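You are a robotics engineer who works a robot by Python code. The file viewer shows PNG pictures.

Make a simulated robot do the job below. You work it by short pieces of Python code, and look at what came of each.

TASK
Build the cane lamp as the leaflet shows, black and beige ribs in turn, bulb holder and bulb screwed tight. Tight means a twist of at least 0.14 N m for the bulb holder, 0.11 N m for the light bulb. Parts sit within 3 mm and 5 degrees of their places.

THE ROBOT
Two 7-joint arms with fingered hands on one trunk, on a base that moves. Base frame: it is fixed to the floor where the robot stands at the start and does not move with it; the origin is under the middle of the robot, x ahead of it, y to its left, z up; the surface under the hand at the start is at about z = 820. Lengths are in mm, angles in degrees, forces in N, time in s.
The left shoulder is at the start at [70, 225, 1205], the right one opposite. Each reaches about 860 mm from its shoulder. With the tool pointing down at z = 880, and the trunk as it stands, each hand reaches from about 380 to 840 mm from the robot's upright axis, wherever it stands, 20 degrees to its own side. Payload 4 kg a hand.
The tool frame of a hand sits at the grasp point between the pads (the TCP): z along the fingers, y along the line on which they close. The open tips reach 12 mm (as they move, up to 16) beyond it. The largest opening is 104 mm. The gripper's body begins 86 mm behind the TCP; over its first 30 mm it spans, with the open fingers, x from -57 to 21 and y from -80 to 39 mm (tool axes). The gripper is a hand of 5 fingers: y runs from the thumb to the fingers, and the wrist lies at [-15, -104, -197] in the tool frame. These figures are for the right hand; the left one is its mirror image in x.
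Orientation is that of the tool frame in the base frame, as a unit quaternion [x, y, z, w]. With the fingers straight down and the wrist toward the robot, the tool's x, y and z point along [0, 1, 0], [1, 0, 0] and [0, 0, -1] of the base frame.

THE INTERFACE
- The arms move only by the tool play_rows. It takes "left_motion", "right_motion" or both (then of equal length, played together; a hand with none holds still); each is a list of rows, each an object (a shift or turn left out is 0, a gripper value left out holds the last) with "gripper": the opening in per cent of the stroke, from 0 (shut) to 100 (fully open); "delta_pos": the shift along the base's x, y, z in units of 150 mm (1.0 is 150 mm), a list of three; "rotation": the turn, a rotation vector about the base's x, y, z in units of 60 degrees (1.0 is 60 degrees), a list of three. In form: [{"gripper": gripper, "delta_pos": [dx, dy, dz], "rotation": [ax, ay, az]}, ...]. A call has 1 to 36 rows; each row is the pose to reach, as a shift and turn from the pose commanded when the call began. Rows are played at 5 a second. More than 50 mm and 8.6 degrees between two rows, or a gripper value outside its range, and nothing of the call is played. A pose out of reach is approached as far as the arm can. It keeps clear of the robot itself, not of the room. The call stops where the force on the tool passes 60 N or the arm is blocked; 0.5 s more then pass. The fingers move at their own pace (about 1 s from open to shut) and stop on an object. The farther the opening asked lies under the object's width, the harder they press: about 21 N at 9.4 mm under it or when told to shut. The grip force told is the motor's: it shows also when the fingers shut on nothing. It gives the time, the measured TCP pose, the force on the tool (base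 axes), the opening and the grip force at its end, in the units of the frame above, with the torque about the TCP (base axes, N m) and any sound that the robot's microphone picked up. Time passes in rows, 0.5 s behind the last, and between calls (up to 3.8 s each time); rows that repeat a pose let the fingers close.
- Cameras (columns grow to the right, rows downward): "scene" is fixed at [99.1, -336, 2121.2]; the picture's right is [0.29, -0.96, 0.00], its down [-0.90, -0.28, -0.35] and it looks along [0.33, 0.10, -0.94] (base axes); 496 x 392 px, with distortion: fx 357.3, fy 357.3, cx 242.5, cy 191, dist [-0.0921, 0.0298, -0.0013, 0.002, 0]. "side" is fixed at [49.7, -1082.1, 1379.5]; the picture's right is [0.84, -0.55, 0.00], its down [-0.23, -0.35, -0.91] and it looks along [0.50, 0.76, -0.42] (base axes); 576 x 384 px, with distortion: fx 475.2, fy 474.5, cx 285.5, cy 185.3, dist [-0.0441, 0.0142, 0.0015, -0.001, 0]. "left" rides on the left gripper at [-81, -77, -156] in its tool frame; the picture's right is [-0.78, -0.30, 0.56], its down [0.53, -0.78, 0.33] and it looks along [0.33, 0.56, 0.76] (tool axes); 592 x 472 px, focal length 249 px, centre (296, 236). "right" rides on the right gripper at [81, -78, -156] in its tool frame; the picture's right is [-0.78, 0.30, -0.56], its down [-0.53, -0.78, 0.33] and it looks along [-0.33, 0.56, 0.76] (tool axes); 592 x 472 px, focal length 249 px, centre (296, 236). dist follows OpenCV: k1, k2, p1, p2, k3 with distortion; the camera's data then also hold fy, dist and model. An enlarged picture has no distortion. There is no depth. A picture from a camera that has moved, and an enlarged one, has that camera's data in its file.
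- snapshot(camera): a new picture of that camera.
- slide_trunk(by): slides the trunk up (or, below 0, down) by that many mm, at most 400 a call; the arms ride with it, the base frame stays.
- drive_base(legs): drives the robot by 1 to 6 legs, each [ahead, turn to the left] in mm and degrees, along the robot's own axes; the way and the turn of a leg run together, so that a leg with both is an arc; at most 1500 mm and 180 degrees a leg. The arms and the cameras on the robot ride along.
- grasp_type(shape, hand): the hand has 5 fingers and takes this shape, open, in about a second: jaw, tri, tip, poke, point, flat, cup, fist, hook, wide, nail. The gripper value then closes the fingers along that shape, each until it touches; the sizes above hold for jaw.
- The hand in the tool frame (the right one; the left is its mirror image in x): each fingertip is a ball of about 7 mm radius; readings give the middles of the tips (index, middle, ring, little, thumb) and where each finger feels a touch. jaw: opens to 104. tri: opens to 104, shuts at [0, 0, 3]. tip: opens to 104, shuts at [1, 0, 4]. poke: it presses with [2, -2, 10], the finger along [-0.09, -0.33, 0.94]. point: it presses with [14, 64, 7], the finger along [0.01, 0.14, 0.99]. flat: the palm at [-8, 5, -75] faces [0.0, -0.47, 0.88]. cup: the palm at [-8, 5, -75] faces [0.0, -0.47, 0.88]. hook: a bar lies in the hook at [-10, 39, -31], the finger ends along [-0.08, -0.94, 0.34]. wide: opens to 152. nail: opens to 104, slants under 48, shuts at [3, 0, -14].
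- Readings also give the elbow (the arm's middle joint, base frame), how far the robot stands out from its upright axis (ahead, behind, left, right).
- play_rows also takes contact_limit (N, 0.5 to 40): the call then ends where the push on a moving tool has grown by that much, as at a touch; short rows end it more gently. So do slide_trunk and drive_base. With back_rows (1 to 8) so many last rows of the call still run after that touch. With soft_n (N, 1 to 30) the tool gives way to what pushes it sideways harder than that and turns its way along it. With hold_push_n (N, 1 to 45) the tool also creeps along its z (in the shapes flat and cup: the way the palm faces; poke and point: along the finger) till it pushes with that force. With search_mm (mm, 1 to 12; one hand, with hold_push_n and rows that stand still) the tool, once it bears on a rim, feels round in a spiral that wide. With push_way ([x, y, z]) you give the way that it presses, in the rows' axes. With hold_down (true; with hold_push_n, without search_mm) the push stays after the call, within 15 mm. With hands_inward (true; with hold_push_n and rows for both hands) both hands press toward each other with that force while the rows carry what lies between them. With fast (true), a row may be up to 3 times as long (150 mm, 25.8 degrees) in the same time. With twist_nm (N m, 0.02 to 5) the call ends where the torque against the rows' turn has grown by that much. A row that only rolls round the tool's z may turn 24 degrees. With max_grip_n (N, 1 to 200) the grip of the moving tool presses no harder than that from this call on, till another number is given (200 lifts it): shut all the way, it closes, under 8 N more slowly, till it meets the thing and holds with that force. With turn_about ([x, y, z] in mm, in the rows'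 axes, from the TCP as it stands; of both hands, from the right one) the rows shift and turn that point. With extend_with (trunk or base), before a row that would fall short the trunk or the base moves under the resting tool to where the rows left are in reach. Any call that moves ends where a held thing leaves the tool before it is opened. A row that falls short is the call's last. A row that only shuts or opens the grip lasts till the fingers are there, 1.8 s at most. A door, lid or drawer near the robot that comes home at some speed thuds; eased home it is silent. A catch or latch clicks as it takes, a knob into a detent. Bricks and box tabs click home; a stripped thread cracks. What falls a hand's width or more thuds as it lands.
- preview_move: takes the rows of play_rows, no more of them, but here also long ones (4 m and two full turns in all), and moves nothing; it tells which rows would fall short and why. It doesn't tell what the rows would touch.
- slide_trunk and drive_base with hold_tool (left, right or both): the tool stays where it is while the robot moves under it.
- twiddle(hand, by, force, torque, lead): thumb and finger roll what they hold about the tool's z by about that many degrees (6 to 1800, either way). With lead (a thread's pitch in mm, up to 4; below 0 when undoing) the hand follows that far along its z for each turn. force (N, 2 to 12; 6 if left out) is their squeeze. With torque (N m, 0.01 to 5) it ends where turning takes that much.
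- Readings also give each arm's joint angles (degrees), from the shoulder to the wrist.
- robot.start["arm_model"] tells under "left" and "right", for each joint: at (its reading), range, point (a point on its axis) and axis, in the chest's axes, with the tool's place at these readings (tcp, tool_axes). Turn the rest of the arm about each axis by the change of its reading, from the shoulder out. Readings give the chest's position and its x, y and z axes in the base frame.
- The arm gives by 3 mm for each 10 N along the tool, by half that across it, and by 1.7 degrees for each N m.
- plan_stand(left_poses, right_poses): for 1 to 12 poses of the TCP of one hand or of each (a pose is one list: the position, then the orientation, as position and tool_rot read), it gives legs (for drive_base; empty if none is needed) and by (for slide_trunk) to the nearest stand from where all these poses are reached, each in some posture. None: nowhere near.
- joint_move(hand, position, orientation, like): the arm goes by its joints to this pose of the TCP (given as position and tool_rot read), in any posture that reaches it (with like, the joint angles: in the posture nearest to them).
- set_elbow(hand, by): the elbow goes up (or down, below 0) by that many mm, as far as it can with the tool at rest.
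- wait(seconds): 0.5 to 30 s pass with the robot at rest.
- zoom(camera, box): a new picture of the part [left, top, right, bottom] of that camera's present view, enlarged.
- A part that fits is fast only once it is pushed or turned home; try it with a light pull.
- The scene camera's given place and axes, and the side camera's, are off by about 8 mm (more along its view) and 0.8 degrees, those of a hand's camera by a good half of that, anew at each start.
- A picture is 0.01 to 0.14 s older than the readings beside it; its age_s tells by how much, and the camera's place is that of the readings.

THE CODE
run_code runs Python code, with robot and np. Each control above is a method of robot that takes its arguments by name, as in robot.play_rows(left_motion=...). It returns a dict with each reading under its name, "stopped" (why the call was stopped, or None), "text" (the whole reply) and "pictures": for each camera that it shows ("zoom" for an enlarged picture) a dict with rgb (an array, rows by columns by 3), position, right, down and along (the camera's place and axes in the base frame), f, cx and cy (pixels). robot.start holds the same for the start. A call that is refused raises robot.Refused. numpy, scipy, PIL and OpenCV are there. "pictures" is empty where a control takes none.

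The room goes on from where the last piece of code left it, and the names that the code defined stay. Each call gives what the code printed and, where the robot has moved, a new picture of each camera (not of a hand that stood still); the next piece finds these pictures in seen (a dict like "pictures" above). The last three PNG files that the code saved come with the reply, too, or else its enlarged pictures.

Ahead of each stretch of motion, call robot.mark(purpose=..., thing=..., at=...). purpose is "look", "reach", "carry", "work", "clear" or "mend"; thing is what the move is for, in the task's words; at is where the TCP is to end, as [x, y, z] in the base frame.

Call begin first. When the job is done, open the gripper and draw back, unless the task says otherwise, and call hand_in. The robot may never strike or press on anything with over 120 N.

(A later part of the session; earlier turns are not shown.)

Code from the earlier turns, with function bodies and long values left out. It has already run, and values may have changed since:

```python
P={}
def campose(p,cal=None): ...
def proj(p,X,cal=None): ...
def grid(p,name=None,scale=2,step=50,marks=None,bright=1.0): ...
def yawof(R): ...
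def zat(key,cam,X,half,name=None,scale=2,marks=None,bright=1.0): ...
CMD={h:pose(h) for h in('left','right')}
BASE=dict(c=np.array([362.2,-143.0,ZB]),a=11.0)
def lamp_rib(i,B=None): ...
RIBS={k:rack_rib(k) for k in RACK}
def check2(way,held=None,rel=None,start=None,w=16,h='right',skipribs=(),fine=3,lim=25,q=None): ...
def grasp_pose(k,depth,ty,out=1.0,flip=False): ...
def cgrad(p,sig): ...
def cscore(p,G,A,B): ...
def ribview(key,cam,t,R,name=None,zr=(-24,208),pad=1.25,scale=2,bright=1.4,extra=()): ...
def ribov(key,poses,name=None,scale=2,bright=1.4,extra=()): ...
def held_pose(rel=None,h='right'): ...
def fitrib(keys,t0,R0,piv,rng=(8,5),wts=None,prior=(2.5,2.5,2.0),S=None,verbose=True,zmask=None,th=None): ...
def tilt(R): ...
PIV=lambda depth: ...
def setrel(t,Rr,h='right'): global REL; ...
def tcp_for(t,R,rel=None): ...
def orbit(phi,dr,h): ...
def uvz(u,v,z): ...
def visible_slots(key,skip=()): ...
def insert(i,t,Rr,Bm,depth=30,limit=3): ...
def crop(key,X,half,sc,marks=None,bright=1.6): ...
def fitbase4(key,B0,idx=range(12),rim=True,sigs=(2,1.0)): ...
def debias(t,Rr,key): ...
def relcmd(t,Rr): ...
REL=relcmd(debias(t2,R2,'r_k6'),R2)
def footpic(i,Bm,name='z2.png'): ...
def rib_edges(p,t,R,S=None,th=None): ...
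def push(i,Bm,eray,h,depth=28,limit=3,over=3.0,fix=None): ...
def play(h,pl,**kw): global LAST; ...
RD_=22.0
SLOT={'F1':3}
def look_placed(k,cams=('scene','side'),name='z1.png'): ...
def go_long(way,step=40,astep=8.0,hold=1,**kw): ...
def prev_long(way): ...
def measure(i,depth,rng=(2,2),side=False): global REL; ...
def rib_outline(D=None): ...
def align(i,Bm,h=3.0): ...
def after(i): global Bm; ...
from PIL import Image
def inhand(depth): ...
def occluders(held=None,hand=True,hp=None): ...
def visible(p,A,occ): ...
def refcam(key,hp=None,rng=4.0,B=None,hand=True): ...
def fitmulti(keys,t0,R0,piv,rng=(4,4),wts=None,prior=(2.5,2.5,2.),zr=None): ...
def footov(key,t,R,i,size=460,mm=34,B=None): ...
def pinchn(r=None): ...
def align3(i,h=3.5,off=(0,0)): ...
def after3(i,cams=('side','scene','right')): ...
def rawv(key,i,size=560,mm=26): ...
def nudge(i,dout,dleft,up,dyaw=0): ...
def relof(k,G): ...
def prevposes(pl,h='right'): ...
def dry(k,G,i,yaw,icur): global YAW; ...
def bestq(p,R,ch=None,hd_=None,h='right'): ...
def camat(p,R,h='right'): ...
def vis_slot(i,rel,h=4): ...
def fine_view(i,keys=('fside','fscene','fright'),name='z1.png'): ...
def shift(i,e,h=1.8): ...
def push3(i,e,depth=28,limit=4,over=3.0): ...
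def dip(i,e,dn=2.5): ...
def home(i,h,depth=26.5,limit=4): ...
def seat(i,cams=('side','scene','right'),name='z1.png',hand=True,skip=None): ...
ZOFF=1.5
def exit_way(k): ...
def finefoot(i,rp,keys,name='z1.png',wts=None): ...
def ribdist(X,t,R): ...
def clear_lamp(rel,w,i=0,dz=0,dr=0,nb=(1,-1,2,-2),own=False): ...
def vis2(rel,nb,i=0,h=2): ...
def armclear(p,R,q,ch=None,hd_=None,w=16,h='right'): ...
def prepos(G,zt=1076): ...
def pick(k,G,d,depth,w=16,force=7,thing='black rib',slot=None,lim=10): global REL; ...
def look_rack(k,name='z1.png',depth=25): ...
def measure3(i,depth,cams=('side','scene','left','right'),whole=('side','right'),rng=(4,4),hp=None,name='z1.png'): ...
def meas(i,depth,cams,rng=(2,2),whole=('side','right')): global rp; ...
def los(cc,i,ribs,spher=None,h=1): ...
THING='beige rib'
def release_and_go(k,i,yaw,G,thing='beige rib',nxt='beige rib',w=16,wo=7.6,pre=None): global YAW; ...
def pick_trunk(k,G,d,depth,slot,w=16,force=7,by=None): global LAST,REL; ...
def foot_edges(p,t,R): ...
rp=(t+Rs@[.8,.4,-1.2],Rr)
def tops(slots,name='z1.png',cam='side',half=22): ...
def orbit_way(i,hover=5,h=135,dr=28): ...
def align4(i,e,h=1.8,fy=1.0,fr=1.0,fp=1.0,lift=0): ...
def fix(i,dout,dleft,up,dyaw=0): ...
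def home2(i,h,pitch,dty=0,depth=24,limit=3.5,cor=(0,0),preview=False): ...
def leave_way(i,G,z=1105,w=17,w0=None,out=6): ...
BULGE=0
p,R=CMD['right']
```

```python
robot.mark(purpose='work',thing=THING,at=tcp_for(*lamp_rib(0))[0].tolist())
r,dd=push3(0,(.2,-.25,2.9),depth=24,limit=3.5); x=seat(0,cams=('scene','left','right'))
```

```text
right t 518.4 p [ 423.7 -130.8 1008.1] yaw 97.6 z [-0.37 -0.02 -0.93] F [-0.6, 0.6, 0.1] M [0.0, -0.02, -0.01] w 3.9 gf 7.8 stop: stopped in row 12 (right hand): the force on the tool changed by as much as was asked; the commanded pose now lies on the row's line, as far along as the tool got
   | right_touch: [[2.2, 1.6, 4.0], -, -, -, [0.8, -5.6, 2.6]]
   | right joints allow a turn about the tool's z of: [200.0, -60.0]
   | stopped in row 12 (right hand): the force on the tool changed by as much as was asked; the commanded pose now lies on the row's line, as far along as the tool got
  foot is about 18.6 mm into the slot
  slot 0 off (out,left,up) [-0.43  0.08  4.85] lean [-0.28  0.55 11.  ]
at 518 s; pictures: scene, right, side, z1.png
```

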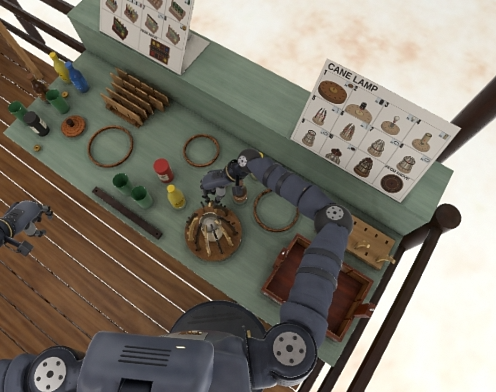

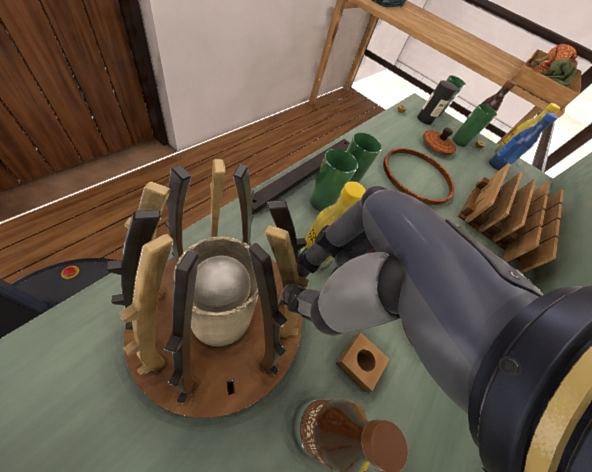

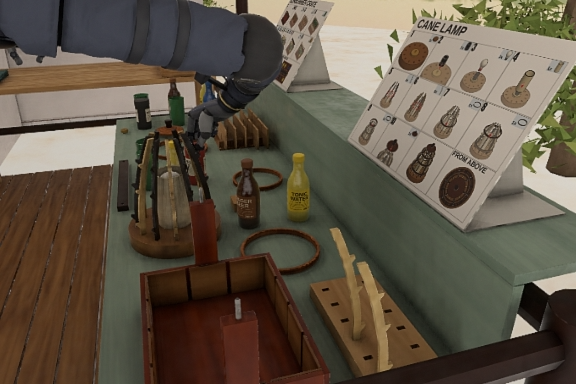

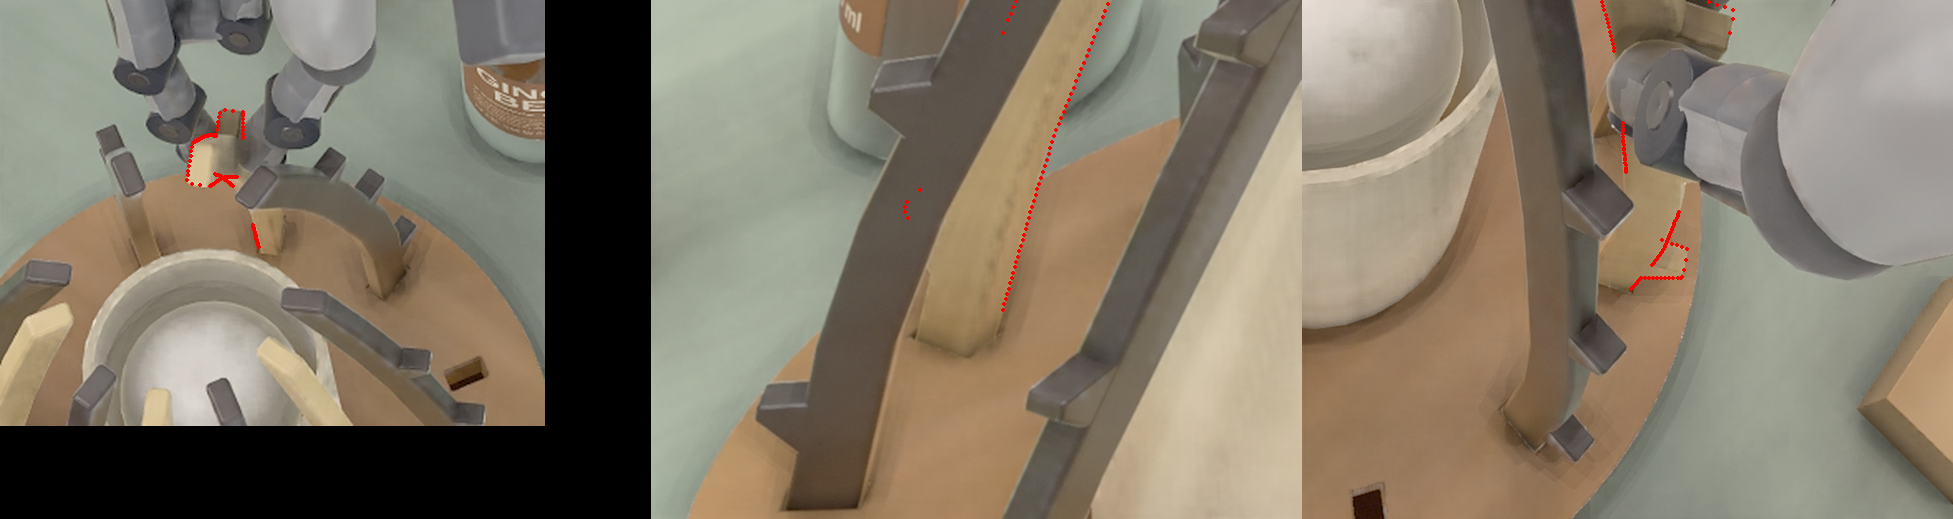

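```python
tops([0,1,3,4,5,6,7,8,9,11],name='z1.png');
RIBS['F2']=lamp_rib(0); SLOT['F2']=0
G=grasp_pose('F4',56,15,out=3); r=dry('F4',G,10,101,0)
```

```text
ik 0 [ 37.  90. -71.  69. 147. -68. -90.] [((3.9, 'ttip', '1/51'), 'hand-ribs')]
  ik 0 [ 73.   5. -85.  46. 111. -98. -91.] [((0.8, 'idip', '91/91'), 'hand-ribs'), ((8.9, '', '91/91'), 'rib-ribs'), ((16.5, '', '91/91'), 'rib-ltube')]
  preview: every row is in reach
at 518 s; pictures: scene, side, z1.png
```

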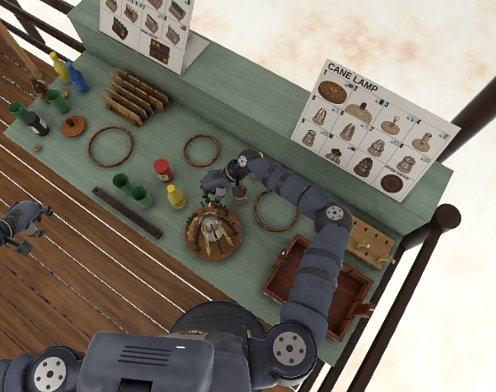

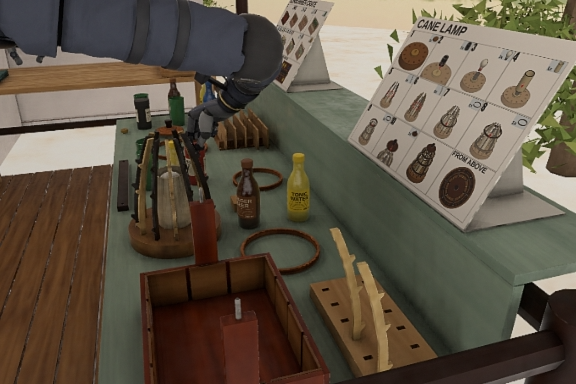

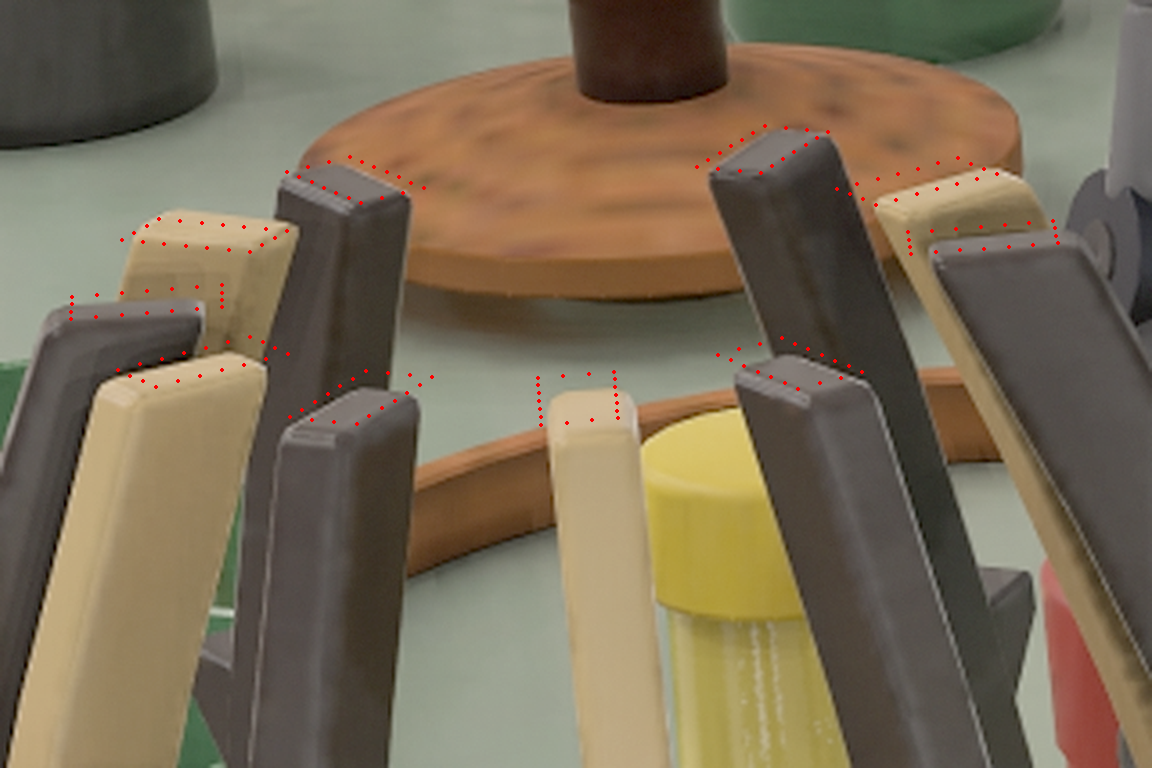

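```python
r=release_and_go('F2',0,101,G,wo=8.5)
tops([0,1,3,4,5,6,7,8,9,11],name='z2.png'); d=look_rack('F4',depth=56)
```

```text
ik 0 [ 39.  95. -62.  75. 142. -74. -81.] [((0.4, 'ttip', '1/46'), 'hand-ribs')]
  preview: every row is in reach
right t 519.1 p [ 423.3 -130.8 1008.2] yaw 97.7 z [-0.37 -0.02 -0.93] F [0.2, 0.2, -0.5] M [0.0, 0.01, 0.01] w 7.3 gf 0.0 stop: None
   | right_mean force: [-0.11, -0.32, 0.15]
   | right joints allow a turn about the tool's z of: [200.0, -60.0]
  tips [2.6 7.7 4.2] [  1.5 -12.3   3.4] normal [0.06 1.   0.04]
right t 523.5 p [ 448.4 -649.5 1077.5] yaw 73.9 z [-0.25  0.07 -0.97] F [1.0, -0.2, 0.1] M [-0.02, -0.01, 0.01] w 17.2 gf 0.0 stop: None
   | right joints allow a turn about the tool's z of: [240.0, -100.0]
[71.5, 94.5, -91.5, 72.6, 138.2, -77.3, -79.7]
  F4 pinch place off (out,left,up) [-2.1 -0.  -0. ] 0.32
at 524 s; pictures: scene, right, side, z2.png, z1.png
```

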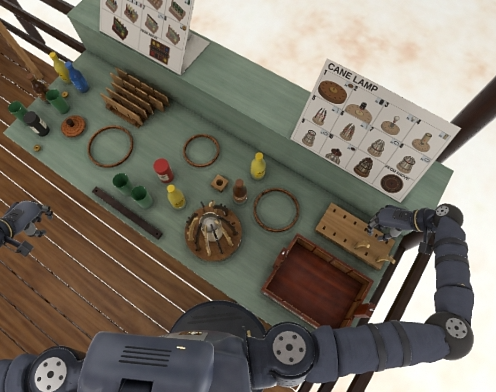

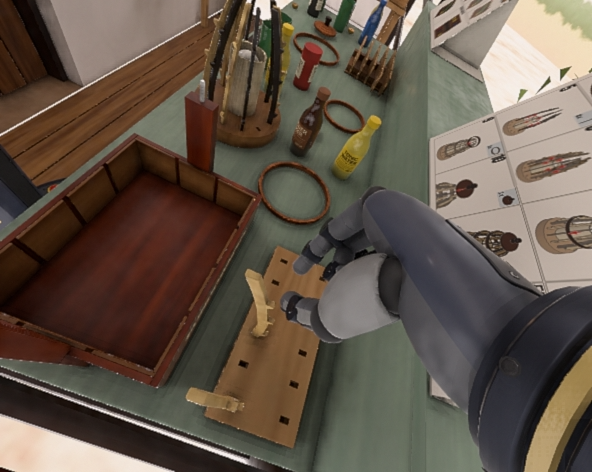

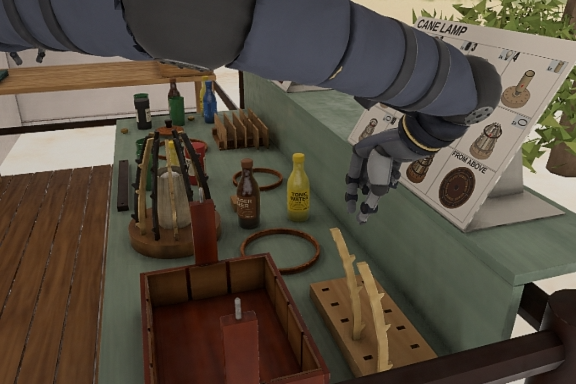

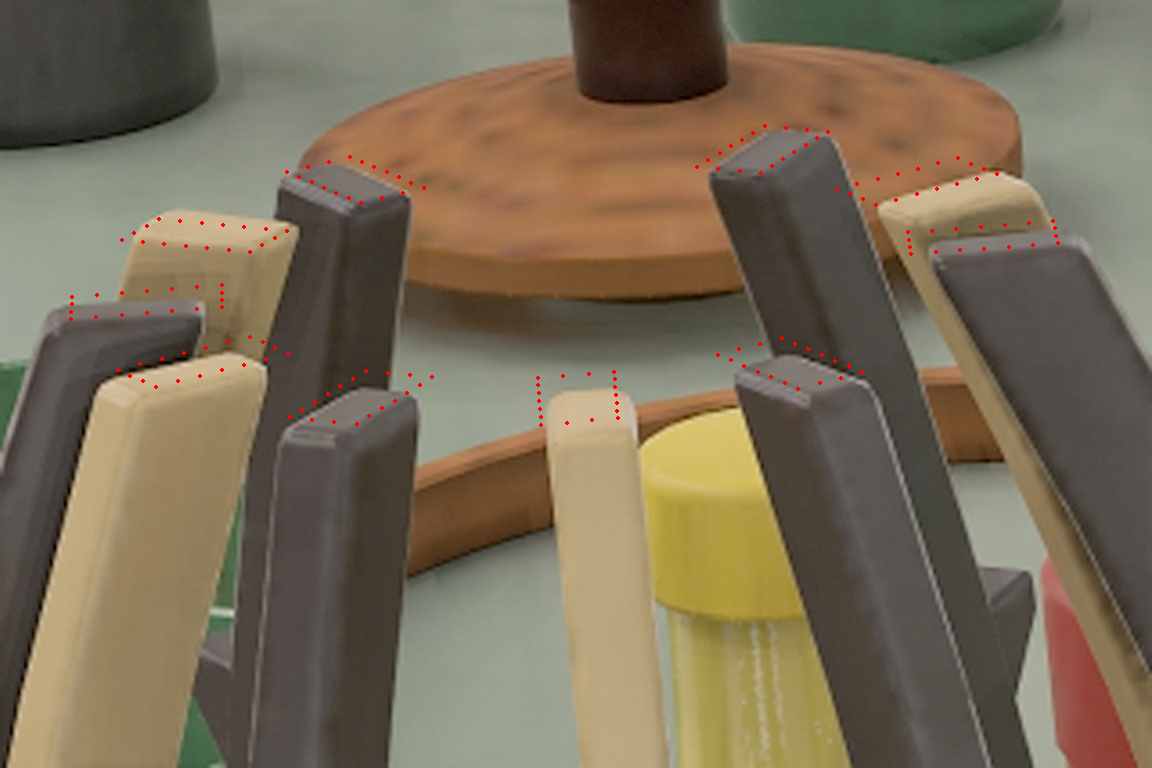

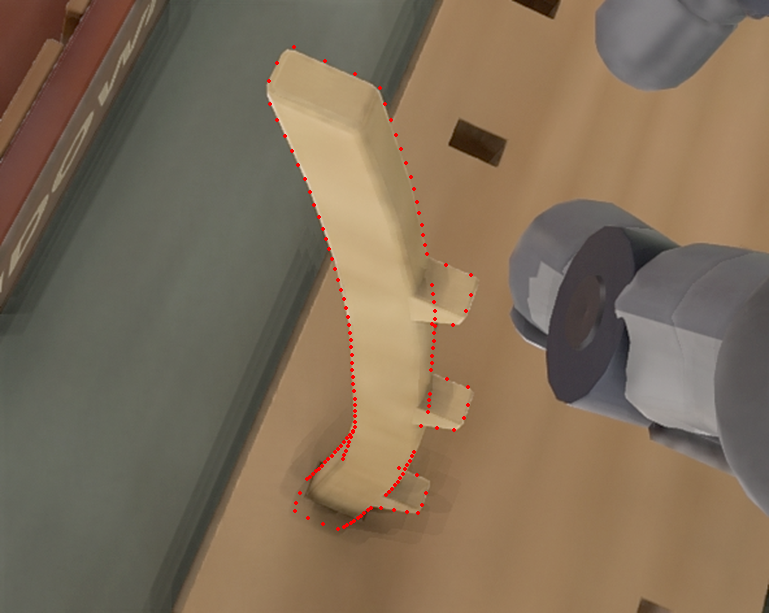

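```python
r=pick('F4',G,d,56,force=7.5,slot=10,thing=THING)
pr=(np.array([.8,-.5,4])-REL[0])@REL[1]; print('pinch on the rib',pr); Image.open('z1.png').save('z3.png')
way=[tcp_for(*w) for w in exit_way('F4')+orbit_way(10,5)]
q=check2(way,'F4',REL,w=3); lean=tilt(held_pose()[1])
if not r['stopped'] and abs(pr[0]+22)<3 and abs(pr[2]-152)<4 and abs(lean[0])<4 and abs(lean[1])<6 and prev_long(way):
    r=go_long(way); print(r['right_joint angles']); pinchn()
    e=meas(10,56,('scene','left'),rng=(6,4))
```

```text
right t 526.5 p [ 441.9 -648.6  999.6] yaw 73.9 z [-0.25  0.07 -0.97] F [0.4, 0.2, 0.0] M [0.0, 0.0, 0.0] w 3.5 gf 8.0 stop: None
   | right_mean force: [0.03, -0.22, -0.02]
   | right_touch: [[2.2, 2.2, 3.2], -, -, -, [0.3, -5.1, 2.1]]
   | right joints allow a turn about the tool's z of: [50.0, -100.0]
  tips [2.  5.8 3.8] [ -0.4 -10.4   3.4] normal [0.15 0.99 0.02]
right t 528.2 p [ 441.9 -650.  1031. ] yaw 73.9 z [-0.25  0.07 -0.97] F [-0.1, 0.0, 0.1] M [0.02, 0.01, -0.03] w 3.5 gf 7.2 stop: None
   | right_touch: [[0.7, 2.3, 3.7], -, -, -, [0.6, -5.4, 3.1]]
   | right joints allow a turn about the tool's z of: [230.0, -100.0]
  tips [2.  5.8 3.8] [ -0.4 -10.4   3.4] normal [0.15 0.99 0.02]
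  fit [ 0.07  0.66  4.49  0.73 -1.9   0.92] [np.float64(0.331), np.float64(0.329), np.float64(0.307)]
  in hand: lean [ -0.63  -0.03 -11.76] 0.33
  foot in the tool frame [-59.18   0.35 143.59]
pinch on the rib [-23.57   1.1  150.09]
  ik 0 [ 75.   8. -83.  53. 113. -97. -84.] [((8.3, 'tIP', '89/89'), 'hand-ribs'), ((13.5, '', '89/89'), 'rib-ribs'), ((22.8, '', '89/89'), 'rib-ltube')]
  preview: every row is in reach
right t 534.7 p [ 379.7  -87.8 1032.6] yaw 156.6 z [-0.1  -0.22 -0.97] F [0.0, 0.9, -0.3] M [-0.01, -0.03, -0.01] w 2.5 gf 7.4 stop: None
   | right_touch: [[2.2, 1.6, 3.7], -, -, -, [1.1, -4.9, 3.0]]
   | right joints allow a turn about the tool's z of: [250.0, -30.0]
[73.6, 8.6, -84.4, 51.9, 112.6, -95.1, -85.6]
  tips [1.8 7.8 3.7] [ 1.2 -9.8  3.1] normal [0.03 1.   0.03]
   scene [-0.1  0.1] 0.43 10;   left [-1.  -1.5] 0.36 39;  fit [-1.17  0.78 -1.64 -0.41  0.03  2.44] [0.366, 0.365, 0.361]
  foot (out,left,up) [-3.63 -3.74  6.1 ] lean [-0.65 -1.   69.31] az wanted 71.0
     fscene slot shift [0 0] 4     fleft slot shift [ 0.7 -0.2] 80
  fine [ 0.22 -1.14  0.5 ] foot (out,left,up) [-3.4  -4.87  7.3 ]
at 535 s; pictures: scene, right, side, z3.png, z2.png, z1.png
```

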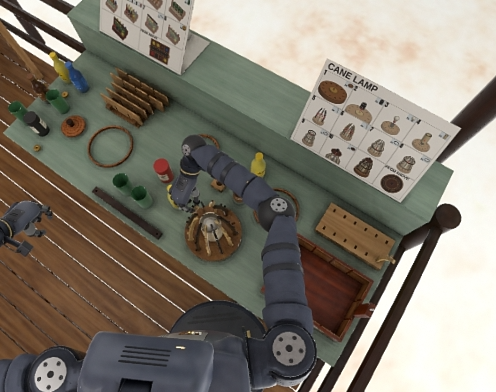

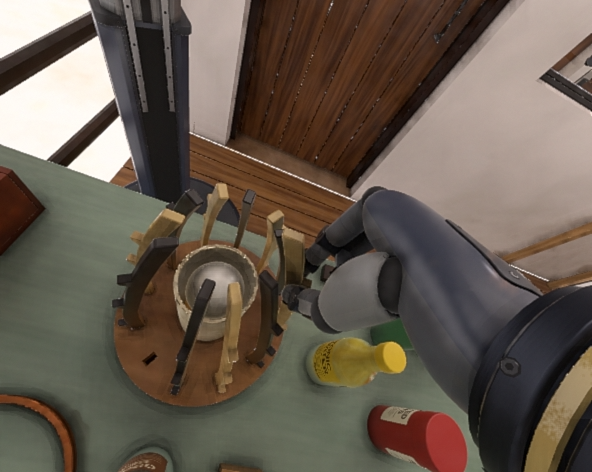

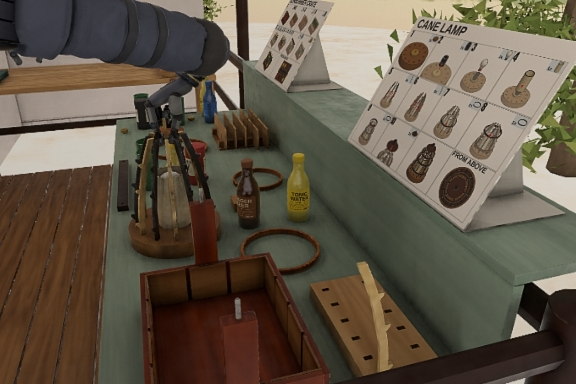

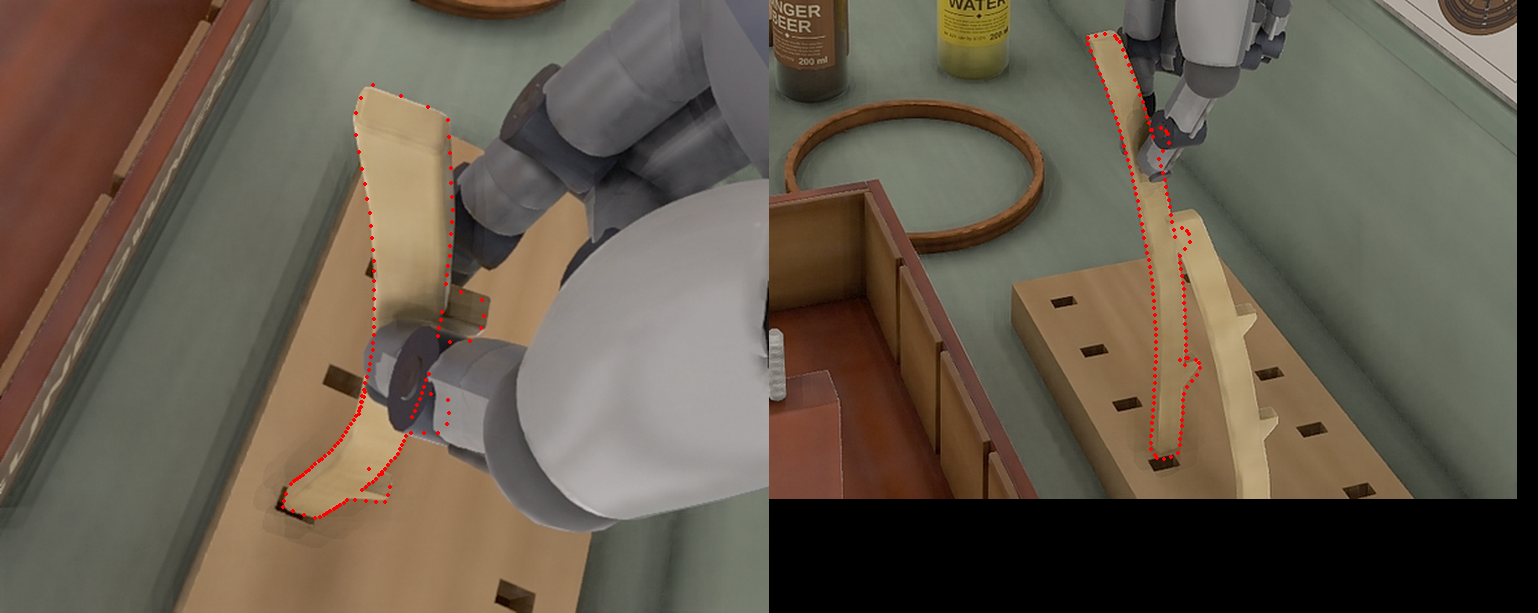

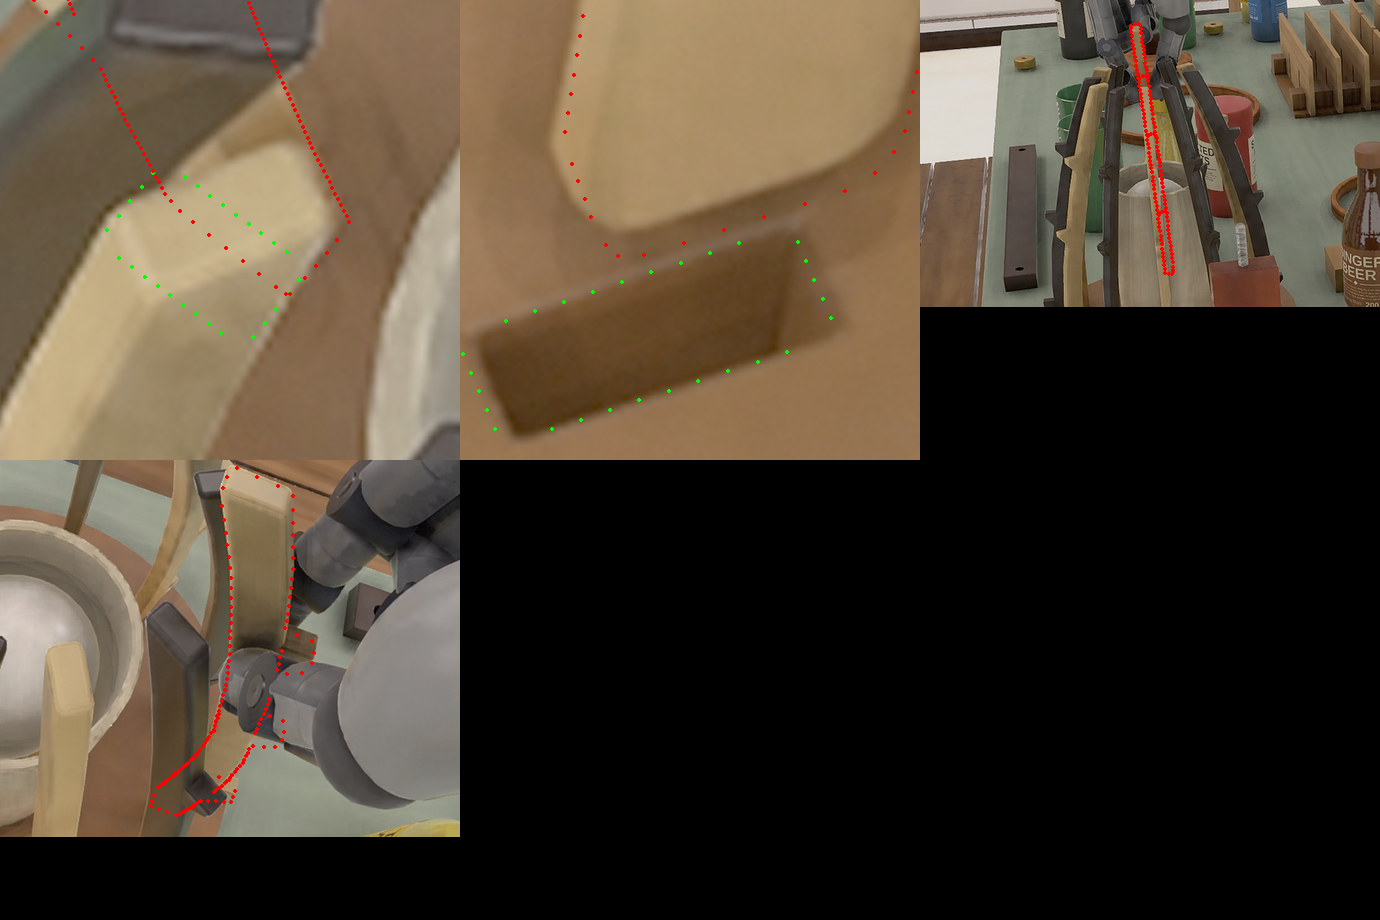

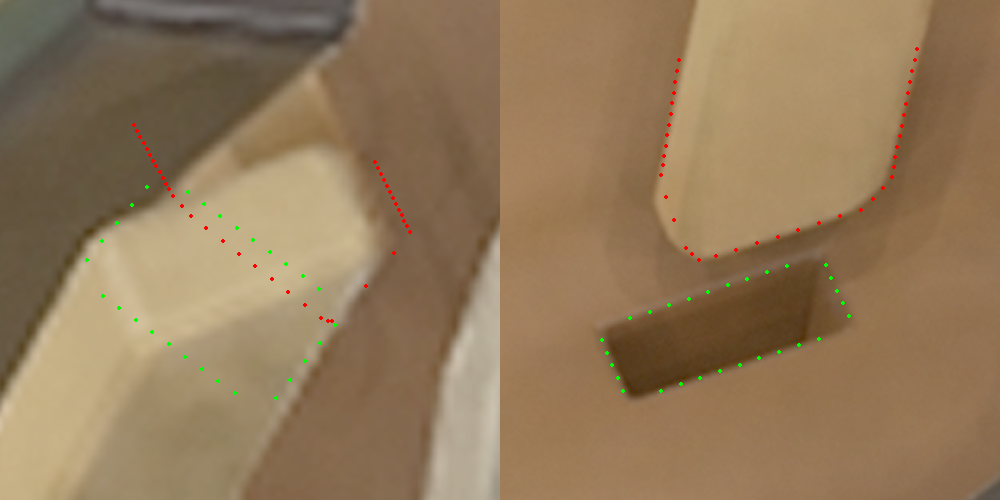

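```python
import inspect
robot.mark(purpose='carry',thing=THING,at=(CMD['right'][0]+[0,0,-4]).tolist())
e0=e.copy(); e0[1]=-4.4; e0[2]=6.8
r=align4(10,e0,h=2.8)
print(r['text'][:400])
e=meas(10,56,('left',)); print(e)
```

```text
right t 535.6 p [ 378.   -85.3 1028.6] yaw 158.1 z [-0.11 -0.21 -0.97] F [0.5, 0.3, -0.6] M [0.01, 0.01, 0.0] w 2.5 gf 7.2 stop: None
   | right_touch: [[1.8, 2.3, 4.2], -, -, -, [0.9, -4.7, 2.6]]
   | right joints allow a turn about the tool's z of: [250.0, -30.0]
time: 535.6
left_position: [168.6, 259.2, 1185.6]
left_tool_rot: [0.686, 0.727, -0.001, -0.002]
left_wrist_force: [0.9, 1.5, 0.9]
left_moment: [-0.02, 0.01, 0.0]
left_grip_width: 31.0
left_grasp_force: 0.1
left_shape: tip
left_fingertips: [[0.2, 21.2, 3.8], [8.8, -4.4, -46.7], [23.8, -7.0, -56.4], [36.8, -8.4, -60.6], [0.3, -22.5, 3.4]]
left_joint angles: [78.8, 92.5, -74.2, 120.4, 87.0, -57.3, 9.
   left [-1.1 -1.3] 0.37 35;  fit [ 0.87 -0.64 -1.67 -0.86 -1.4   0.49] [0.402, 0.401, 0.399]
  foot (out,left,up) [0.88 2.65 3.01] lean [ 0.45  0.87 69.12] az wanted 71.0
     fleft slot shift [ 0.8 -0.3] 80
  fine [-0.04 -1.56  0.87] foot (out,left,up) [0.83 1.08 4.58]
[0.83 1.08 4.58]
at 536 s; pictures: scene, right, side, z2.png, z1.png
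```

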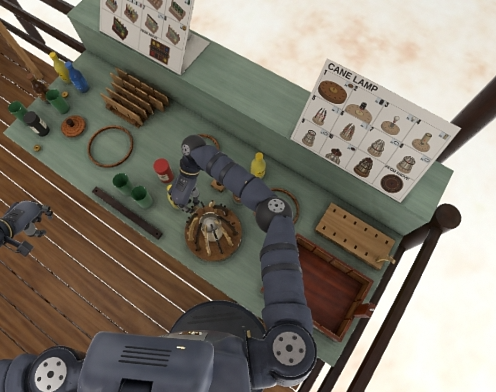

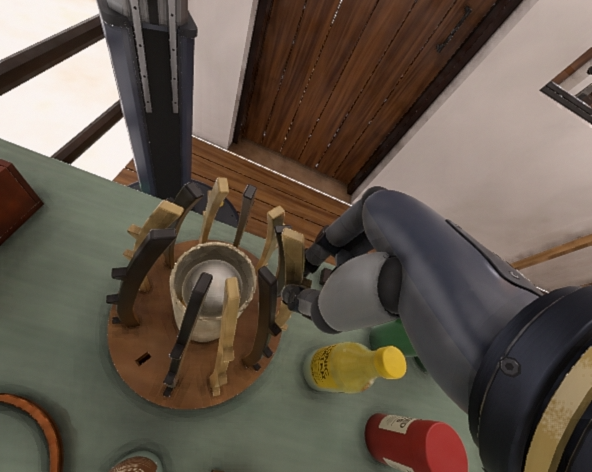

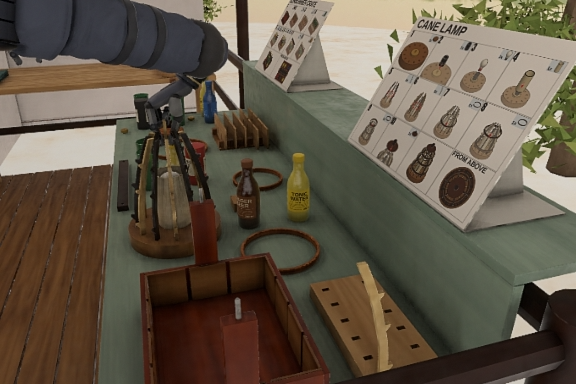

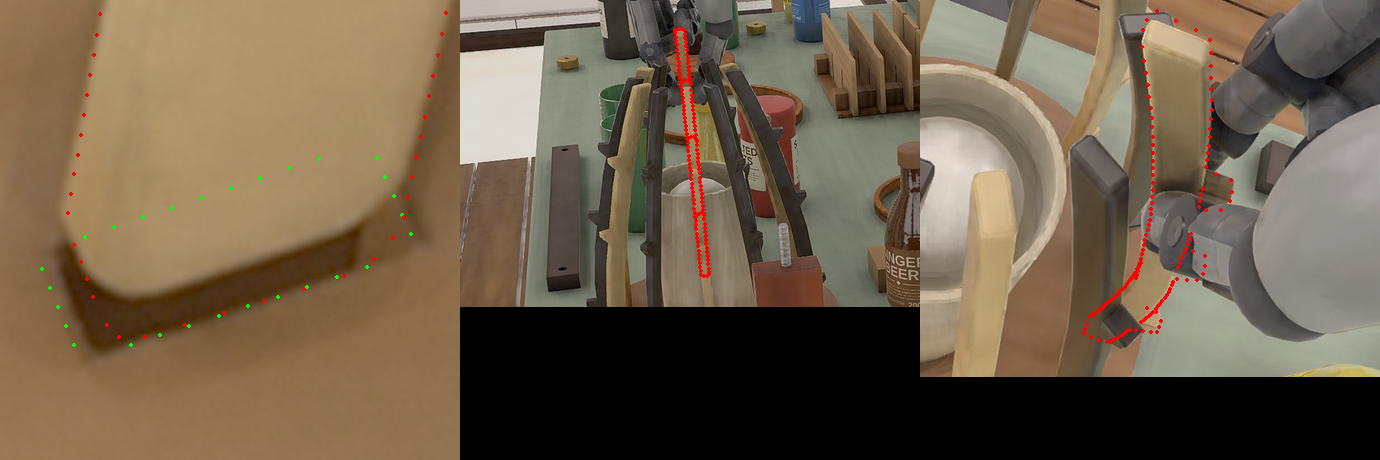

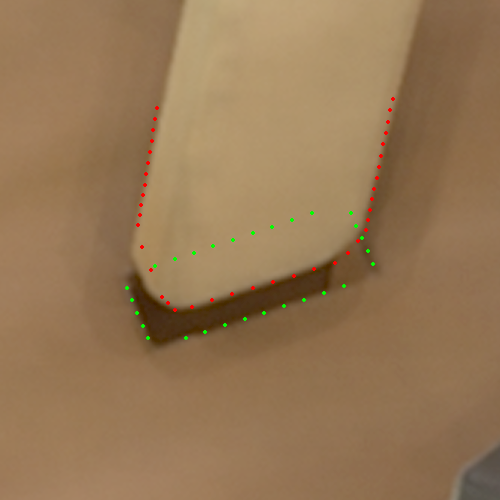

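```python
ts,Rs=lamp_rib(10); c=(campose(P['fleft'])[1]-ts)@Rs; print(c/c[2], e[:2]-c[:2]/c[2]*e[2])
c=(campose(P['wside'])[1]-ts-[0,0,210])@Rs; print('side',c/np.linalg.norm(c))
t,Rr=rp
zat('t10','side',BASE['c']+[0,0,215],55,'z1.png',1)
p=P['t10']
print(p['rgb'].shape,p['f'])
```

```text
[0.28 0.73 1.  ] [-0.43 -2.25]
side [-0.96 -0.01  0.28]
(384, 576, 3) 2463.9
at 536 s; pictures: z1.png
```

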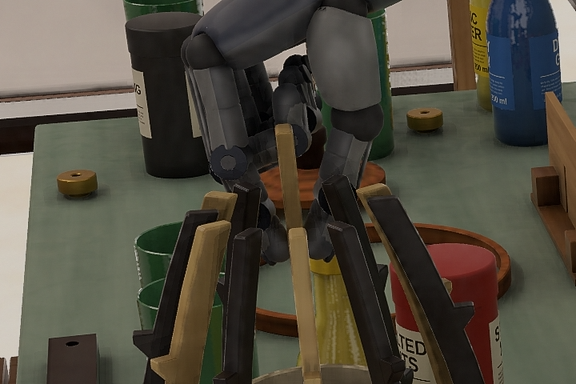

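```python
zat('tp','side',BASE['c']+[0,0,222],24); p=P['tp']; s=p['f']/np.linalg.norm(campose(p)[1]-BASE['c']); p['cx']+=.1*s; p['cy']-=.34*s
o=np.array([[x,y,208.4] for x in np.linspace(-53,-41,7) for y in(-3,3)]+[[x,y,208.4] for x in(-53,-41) for y in(-1,1)])
M=[]
for i in [3,4,5,6,7,1,0,9,11,8]:
    t_,R_=lamp_rib(i); M.append((o+[2,0,ZOFF])@R_.T+t_)
t,Rr=rp
print(s)
grid(p,'z1.png',2,bright=1.7,marks=[proj(p,m) for m in M]+[(proj(p,o@Rr.T+t),(0,255,0))])
print(((o@Rr.T+t).mean(0)-ts)@Rs, (t-21.3*Rr[:,2]-ts)@Rs, RD_)
```

```text
5.043625252339505
[-48.02   0.75 233.01] [0.87 2.64 3.71] 22.0
at 536 s; pictures: z1.png
```

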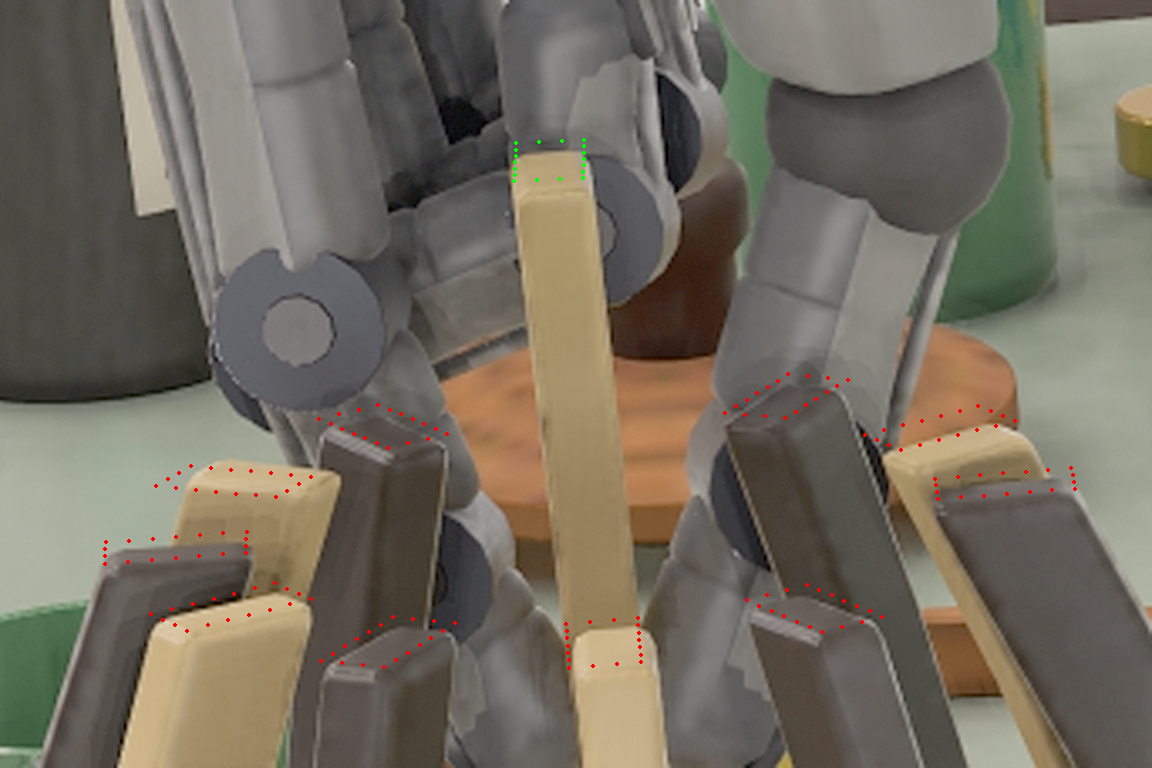

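```python
robot.mark(purpose='work',thing=THING,at=(CMD['right'][0]+[0,0,-23]).tolist())
r,dd=push3(10,np.array([0.3,-0.2,3.4]),depth=24,limit=3.5)
print(r['stopped'])
zat('a','left',ts+[0,0,10],40,'z2.png',1,bright=1.6)
tops([9,10,11,3,4,5])
```

```text
right t 538.7 p [ 378.   -84.2 1006.3] yaw 158.1 z [-0.11 -0.21 -0.97] F [-0.2, -0.2, 0.2] M [-0.01, 0.02, 0.01] w 2.5 gf 7.3 stop: stopped in row 12 (right hand): the force on the tool changed by as much as was asked; the commanded pose now lies on the row's line, as far along as the tool got
   | right_touch: [[1.3, 2.4, 4.5], -, -, -, [2.5, -4.7, 2.4]]
   | right joints allow a turn about the tool's z of: [250.0, -30.0]
   | stopped in row 12 (right hand): the force on the tool changed by as much as was asked; the commanded pose now lies on the row's line, as far along as the tool got
  foot is about 19.3 mm into the slot
stopped in row 12 (right hand): the force on the tool changed by as much as was asked; the commanded pose now lies on the row's line, as far along as the tool got
at 539 s; pictures: scene, right, side, z2.png, z1.png
```

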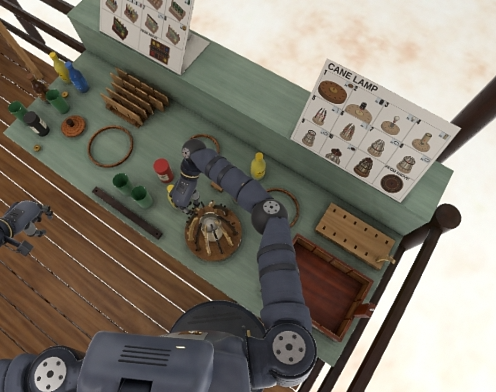

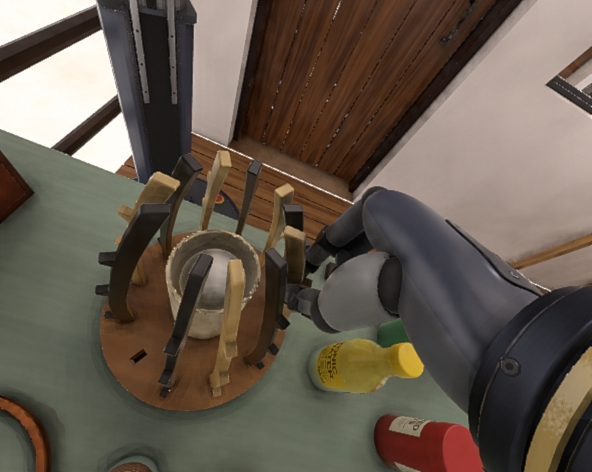

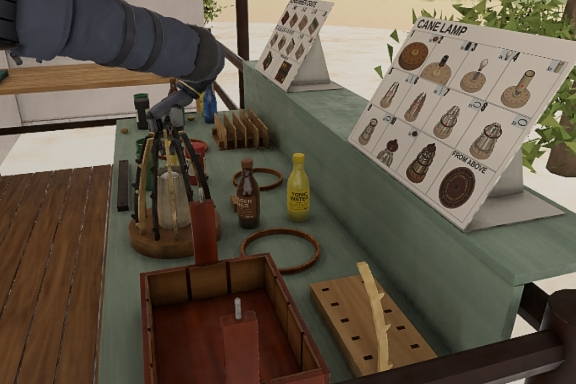

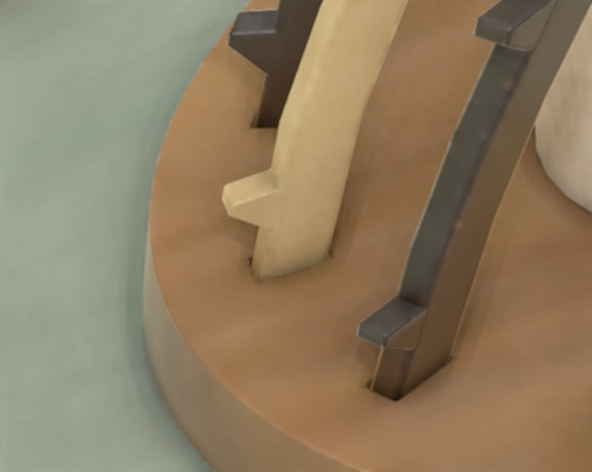

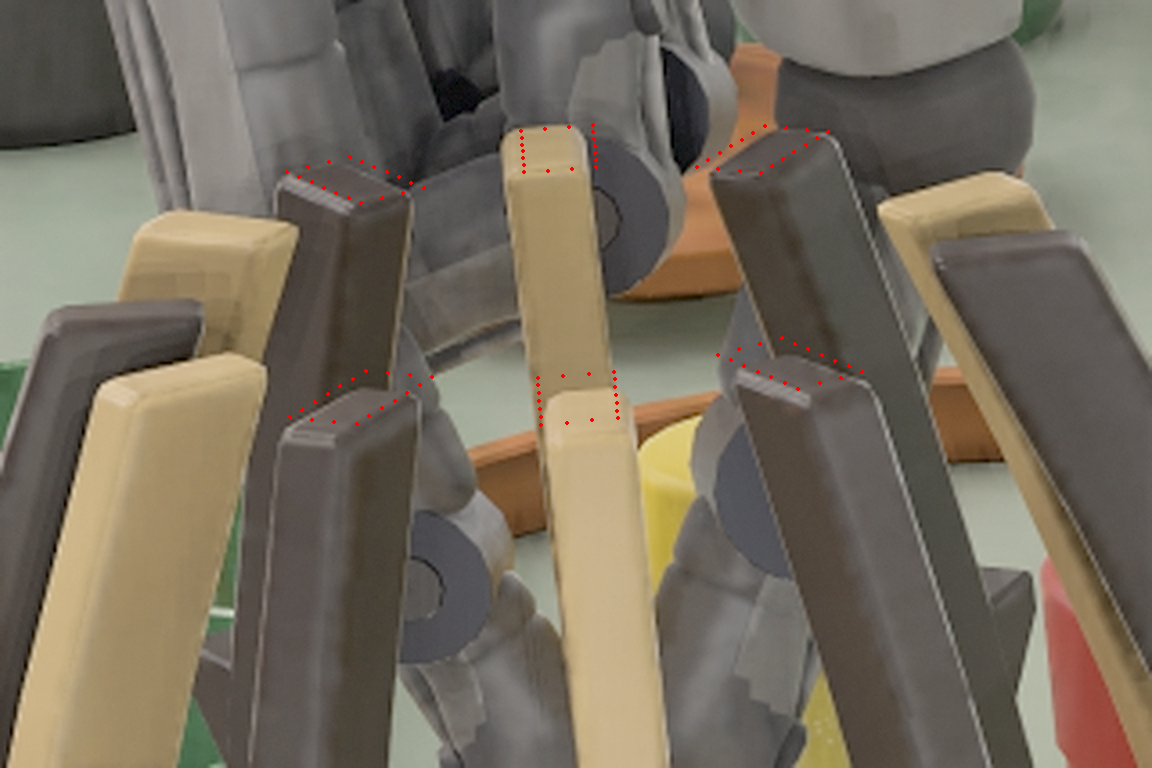

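```python
RIBS['F4']=lamp_rib(10); SLOT['F4']=10
G=grasp_pose('F6',56,23,out=3); print(G[0],yawof(G[1]),BULGE)
r=dry('F6',G,2,161,10)
print(r['text'][:600])
```

```text
[ 417.88 -732.6  1001.32] 73.59481146752196 0
  ik 0 [ 33.  85. -62.  43. 143. -94. -95.] [((0.3, 'ttip', '1/62'), 'hand-ribs')]
  ik 0 [ 39.  53. -55. 116.  54. -52.  45.] [((1.2, 'idip', '50/50'), 'hand-ribs'), ((8.9, '', '50/50'), 'rib-ribs'), ((16.0, '', '50/50'), 'rib-ltube')]
  preview: every row is in reach
every row is in reach
right fingertips at the last pose, as now bent (base frame): [[404.0, -182.0, 1005.0], [420.0, -212.0, 1058.0], [430.0, -228.0, 1059.0], [437.0, -239.0, 1059.0], [392.0, -193.0, 1005.0]]
at 539 s; pictures: scene, side
```

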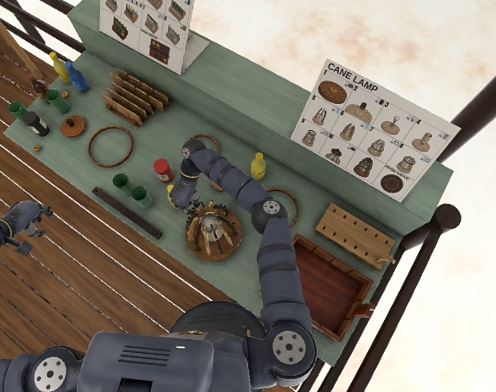

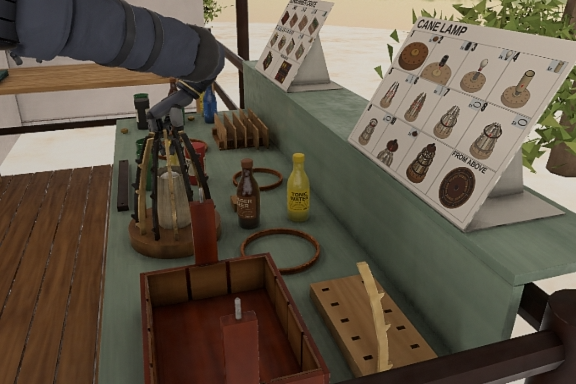

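```python
r=release_and_go('F4',10,161,G,wo=8.5)
if r is not None and not r['stopped']:
    d=look_rack('F6',depth=56); print(d)
```

```text
ik 0 [ 44.  87. -67.  45. 141. -97. -91.] [((-3.4, 'ttip', '1/57'), 'hand-ribs')]
  preview: every row is in reach
right t 539.8 p [ 378.   -84.3 1006.4] yaw 158.1 z [-0.11 -0.21 -0.97] F [-0.1, -0.8, -1.3] M [-0.03, -0.01, 0.04] w 8.0 gf 0.1 stop: None
   | right_mean force: [-0.02, -0.06, -0.01]
   | right joints allow a turn about the tool's z of: [250.0, -30.0]
  tips [1.7 9.4 4. ] [  0.9 -12.1   3.1] normal [0.04 1.   0.04]
right t 545.2 p [ 430.3 -736.4 1074.4] yaw 73.5 z [-0.37  0.11 -0.92] F [0.0, 1.1, -0.8] M [0.02, -0.01, -0.01] w 15.7 gf 0.1 stop: None
   | right joints allow a turn about the tool's z of: [180.0, -20.0]
[51.5, 87.7, -76.2, 45.9, 141.9, -96.1, -91.0]
  F6 pinch place off (out,left,up) [-0.7 -1.1 -0.1] 0.41
[-0.73 -1.13 -0.12]
at 545 s; pictures: scene, right, side, z1.png
```

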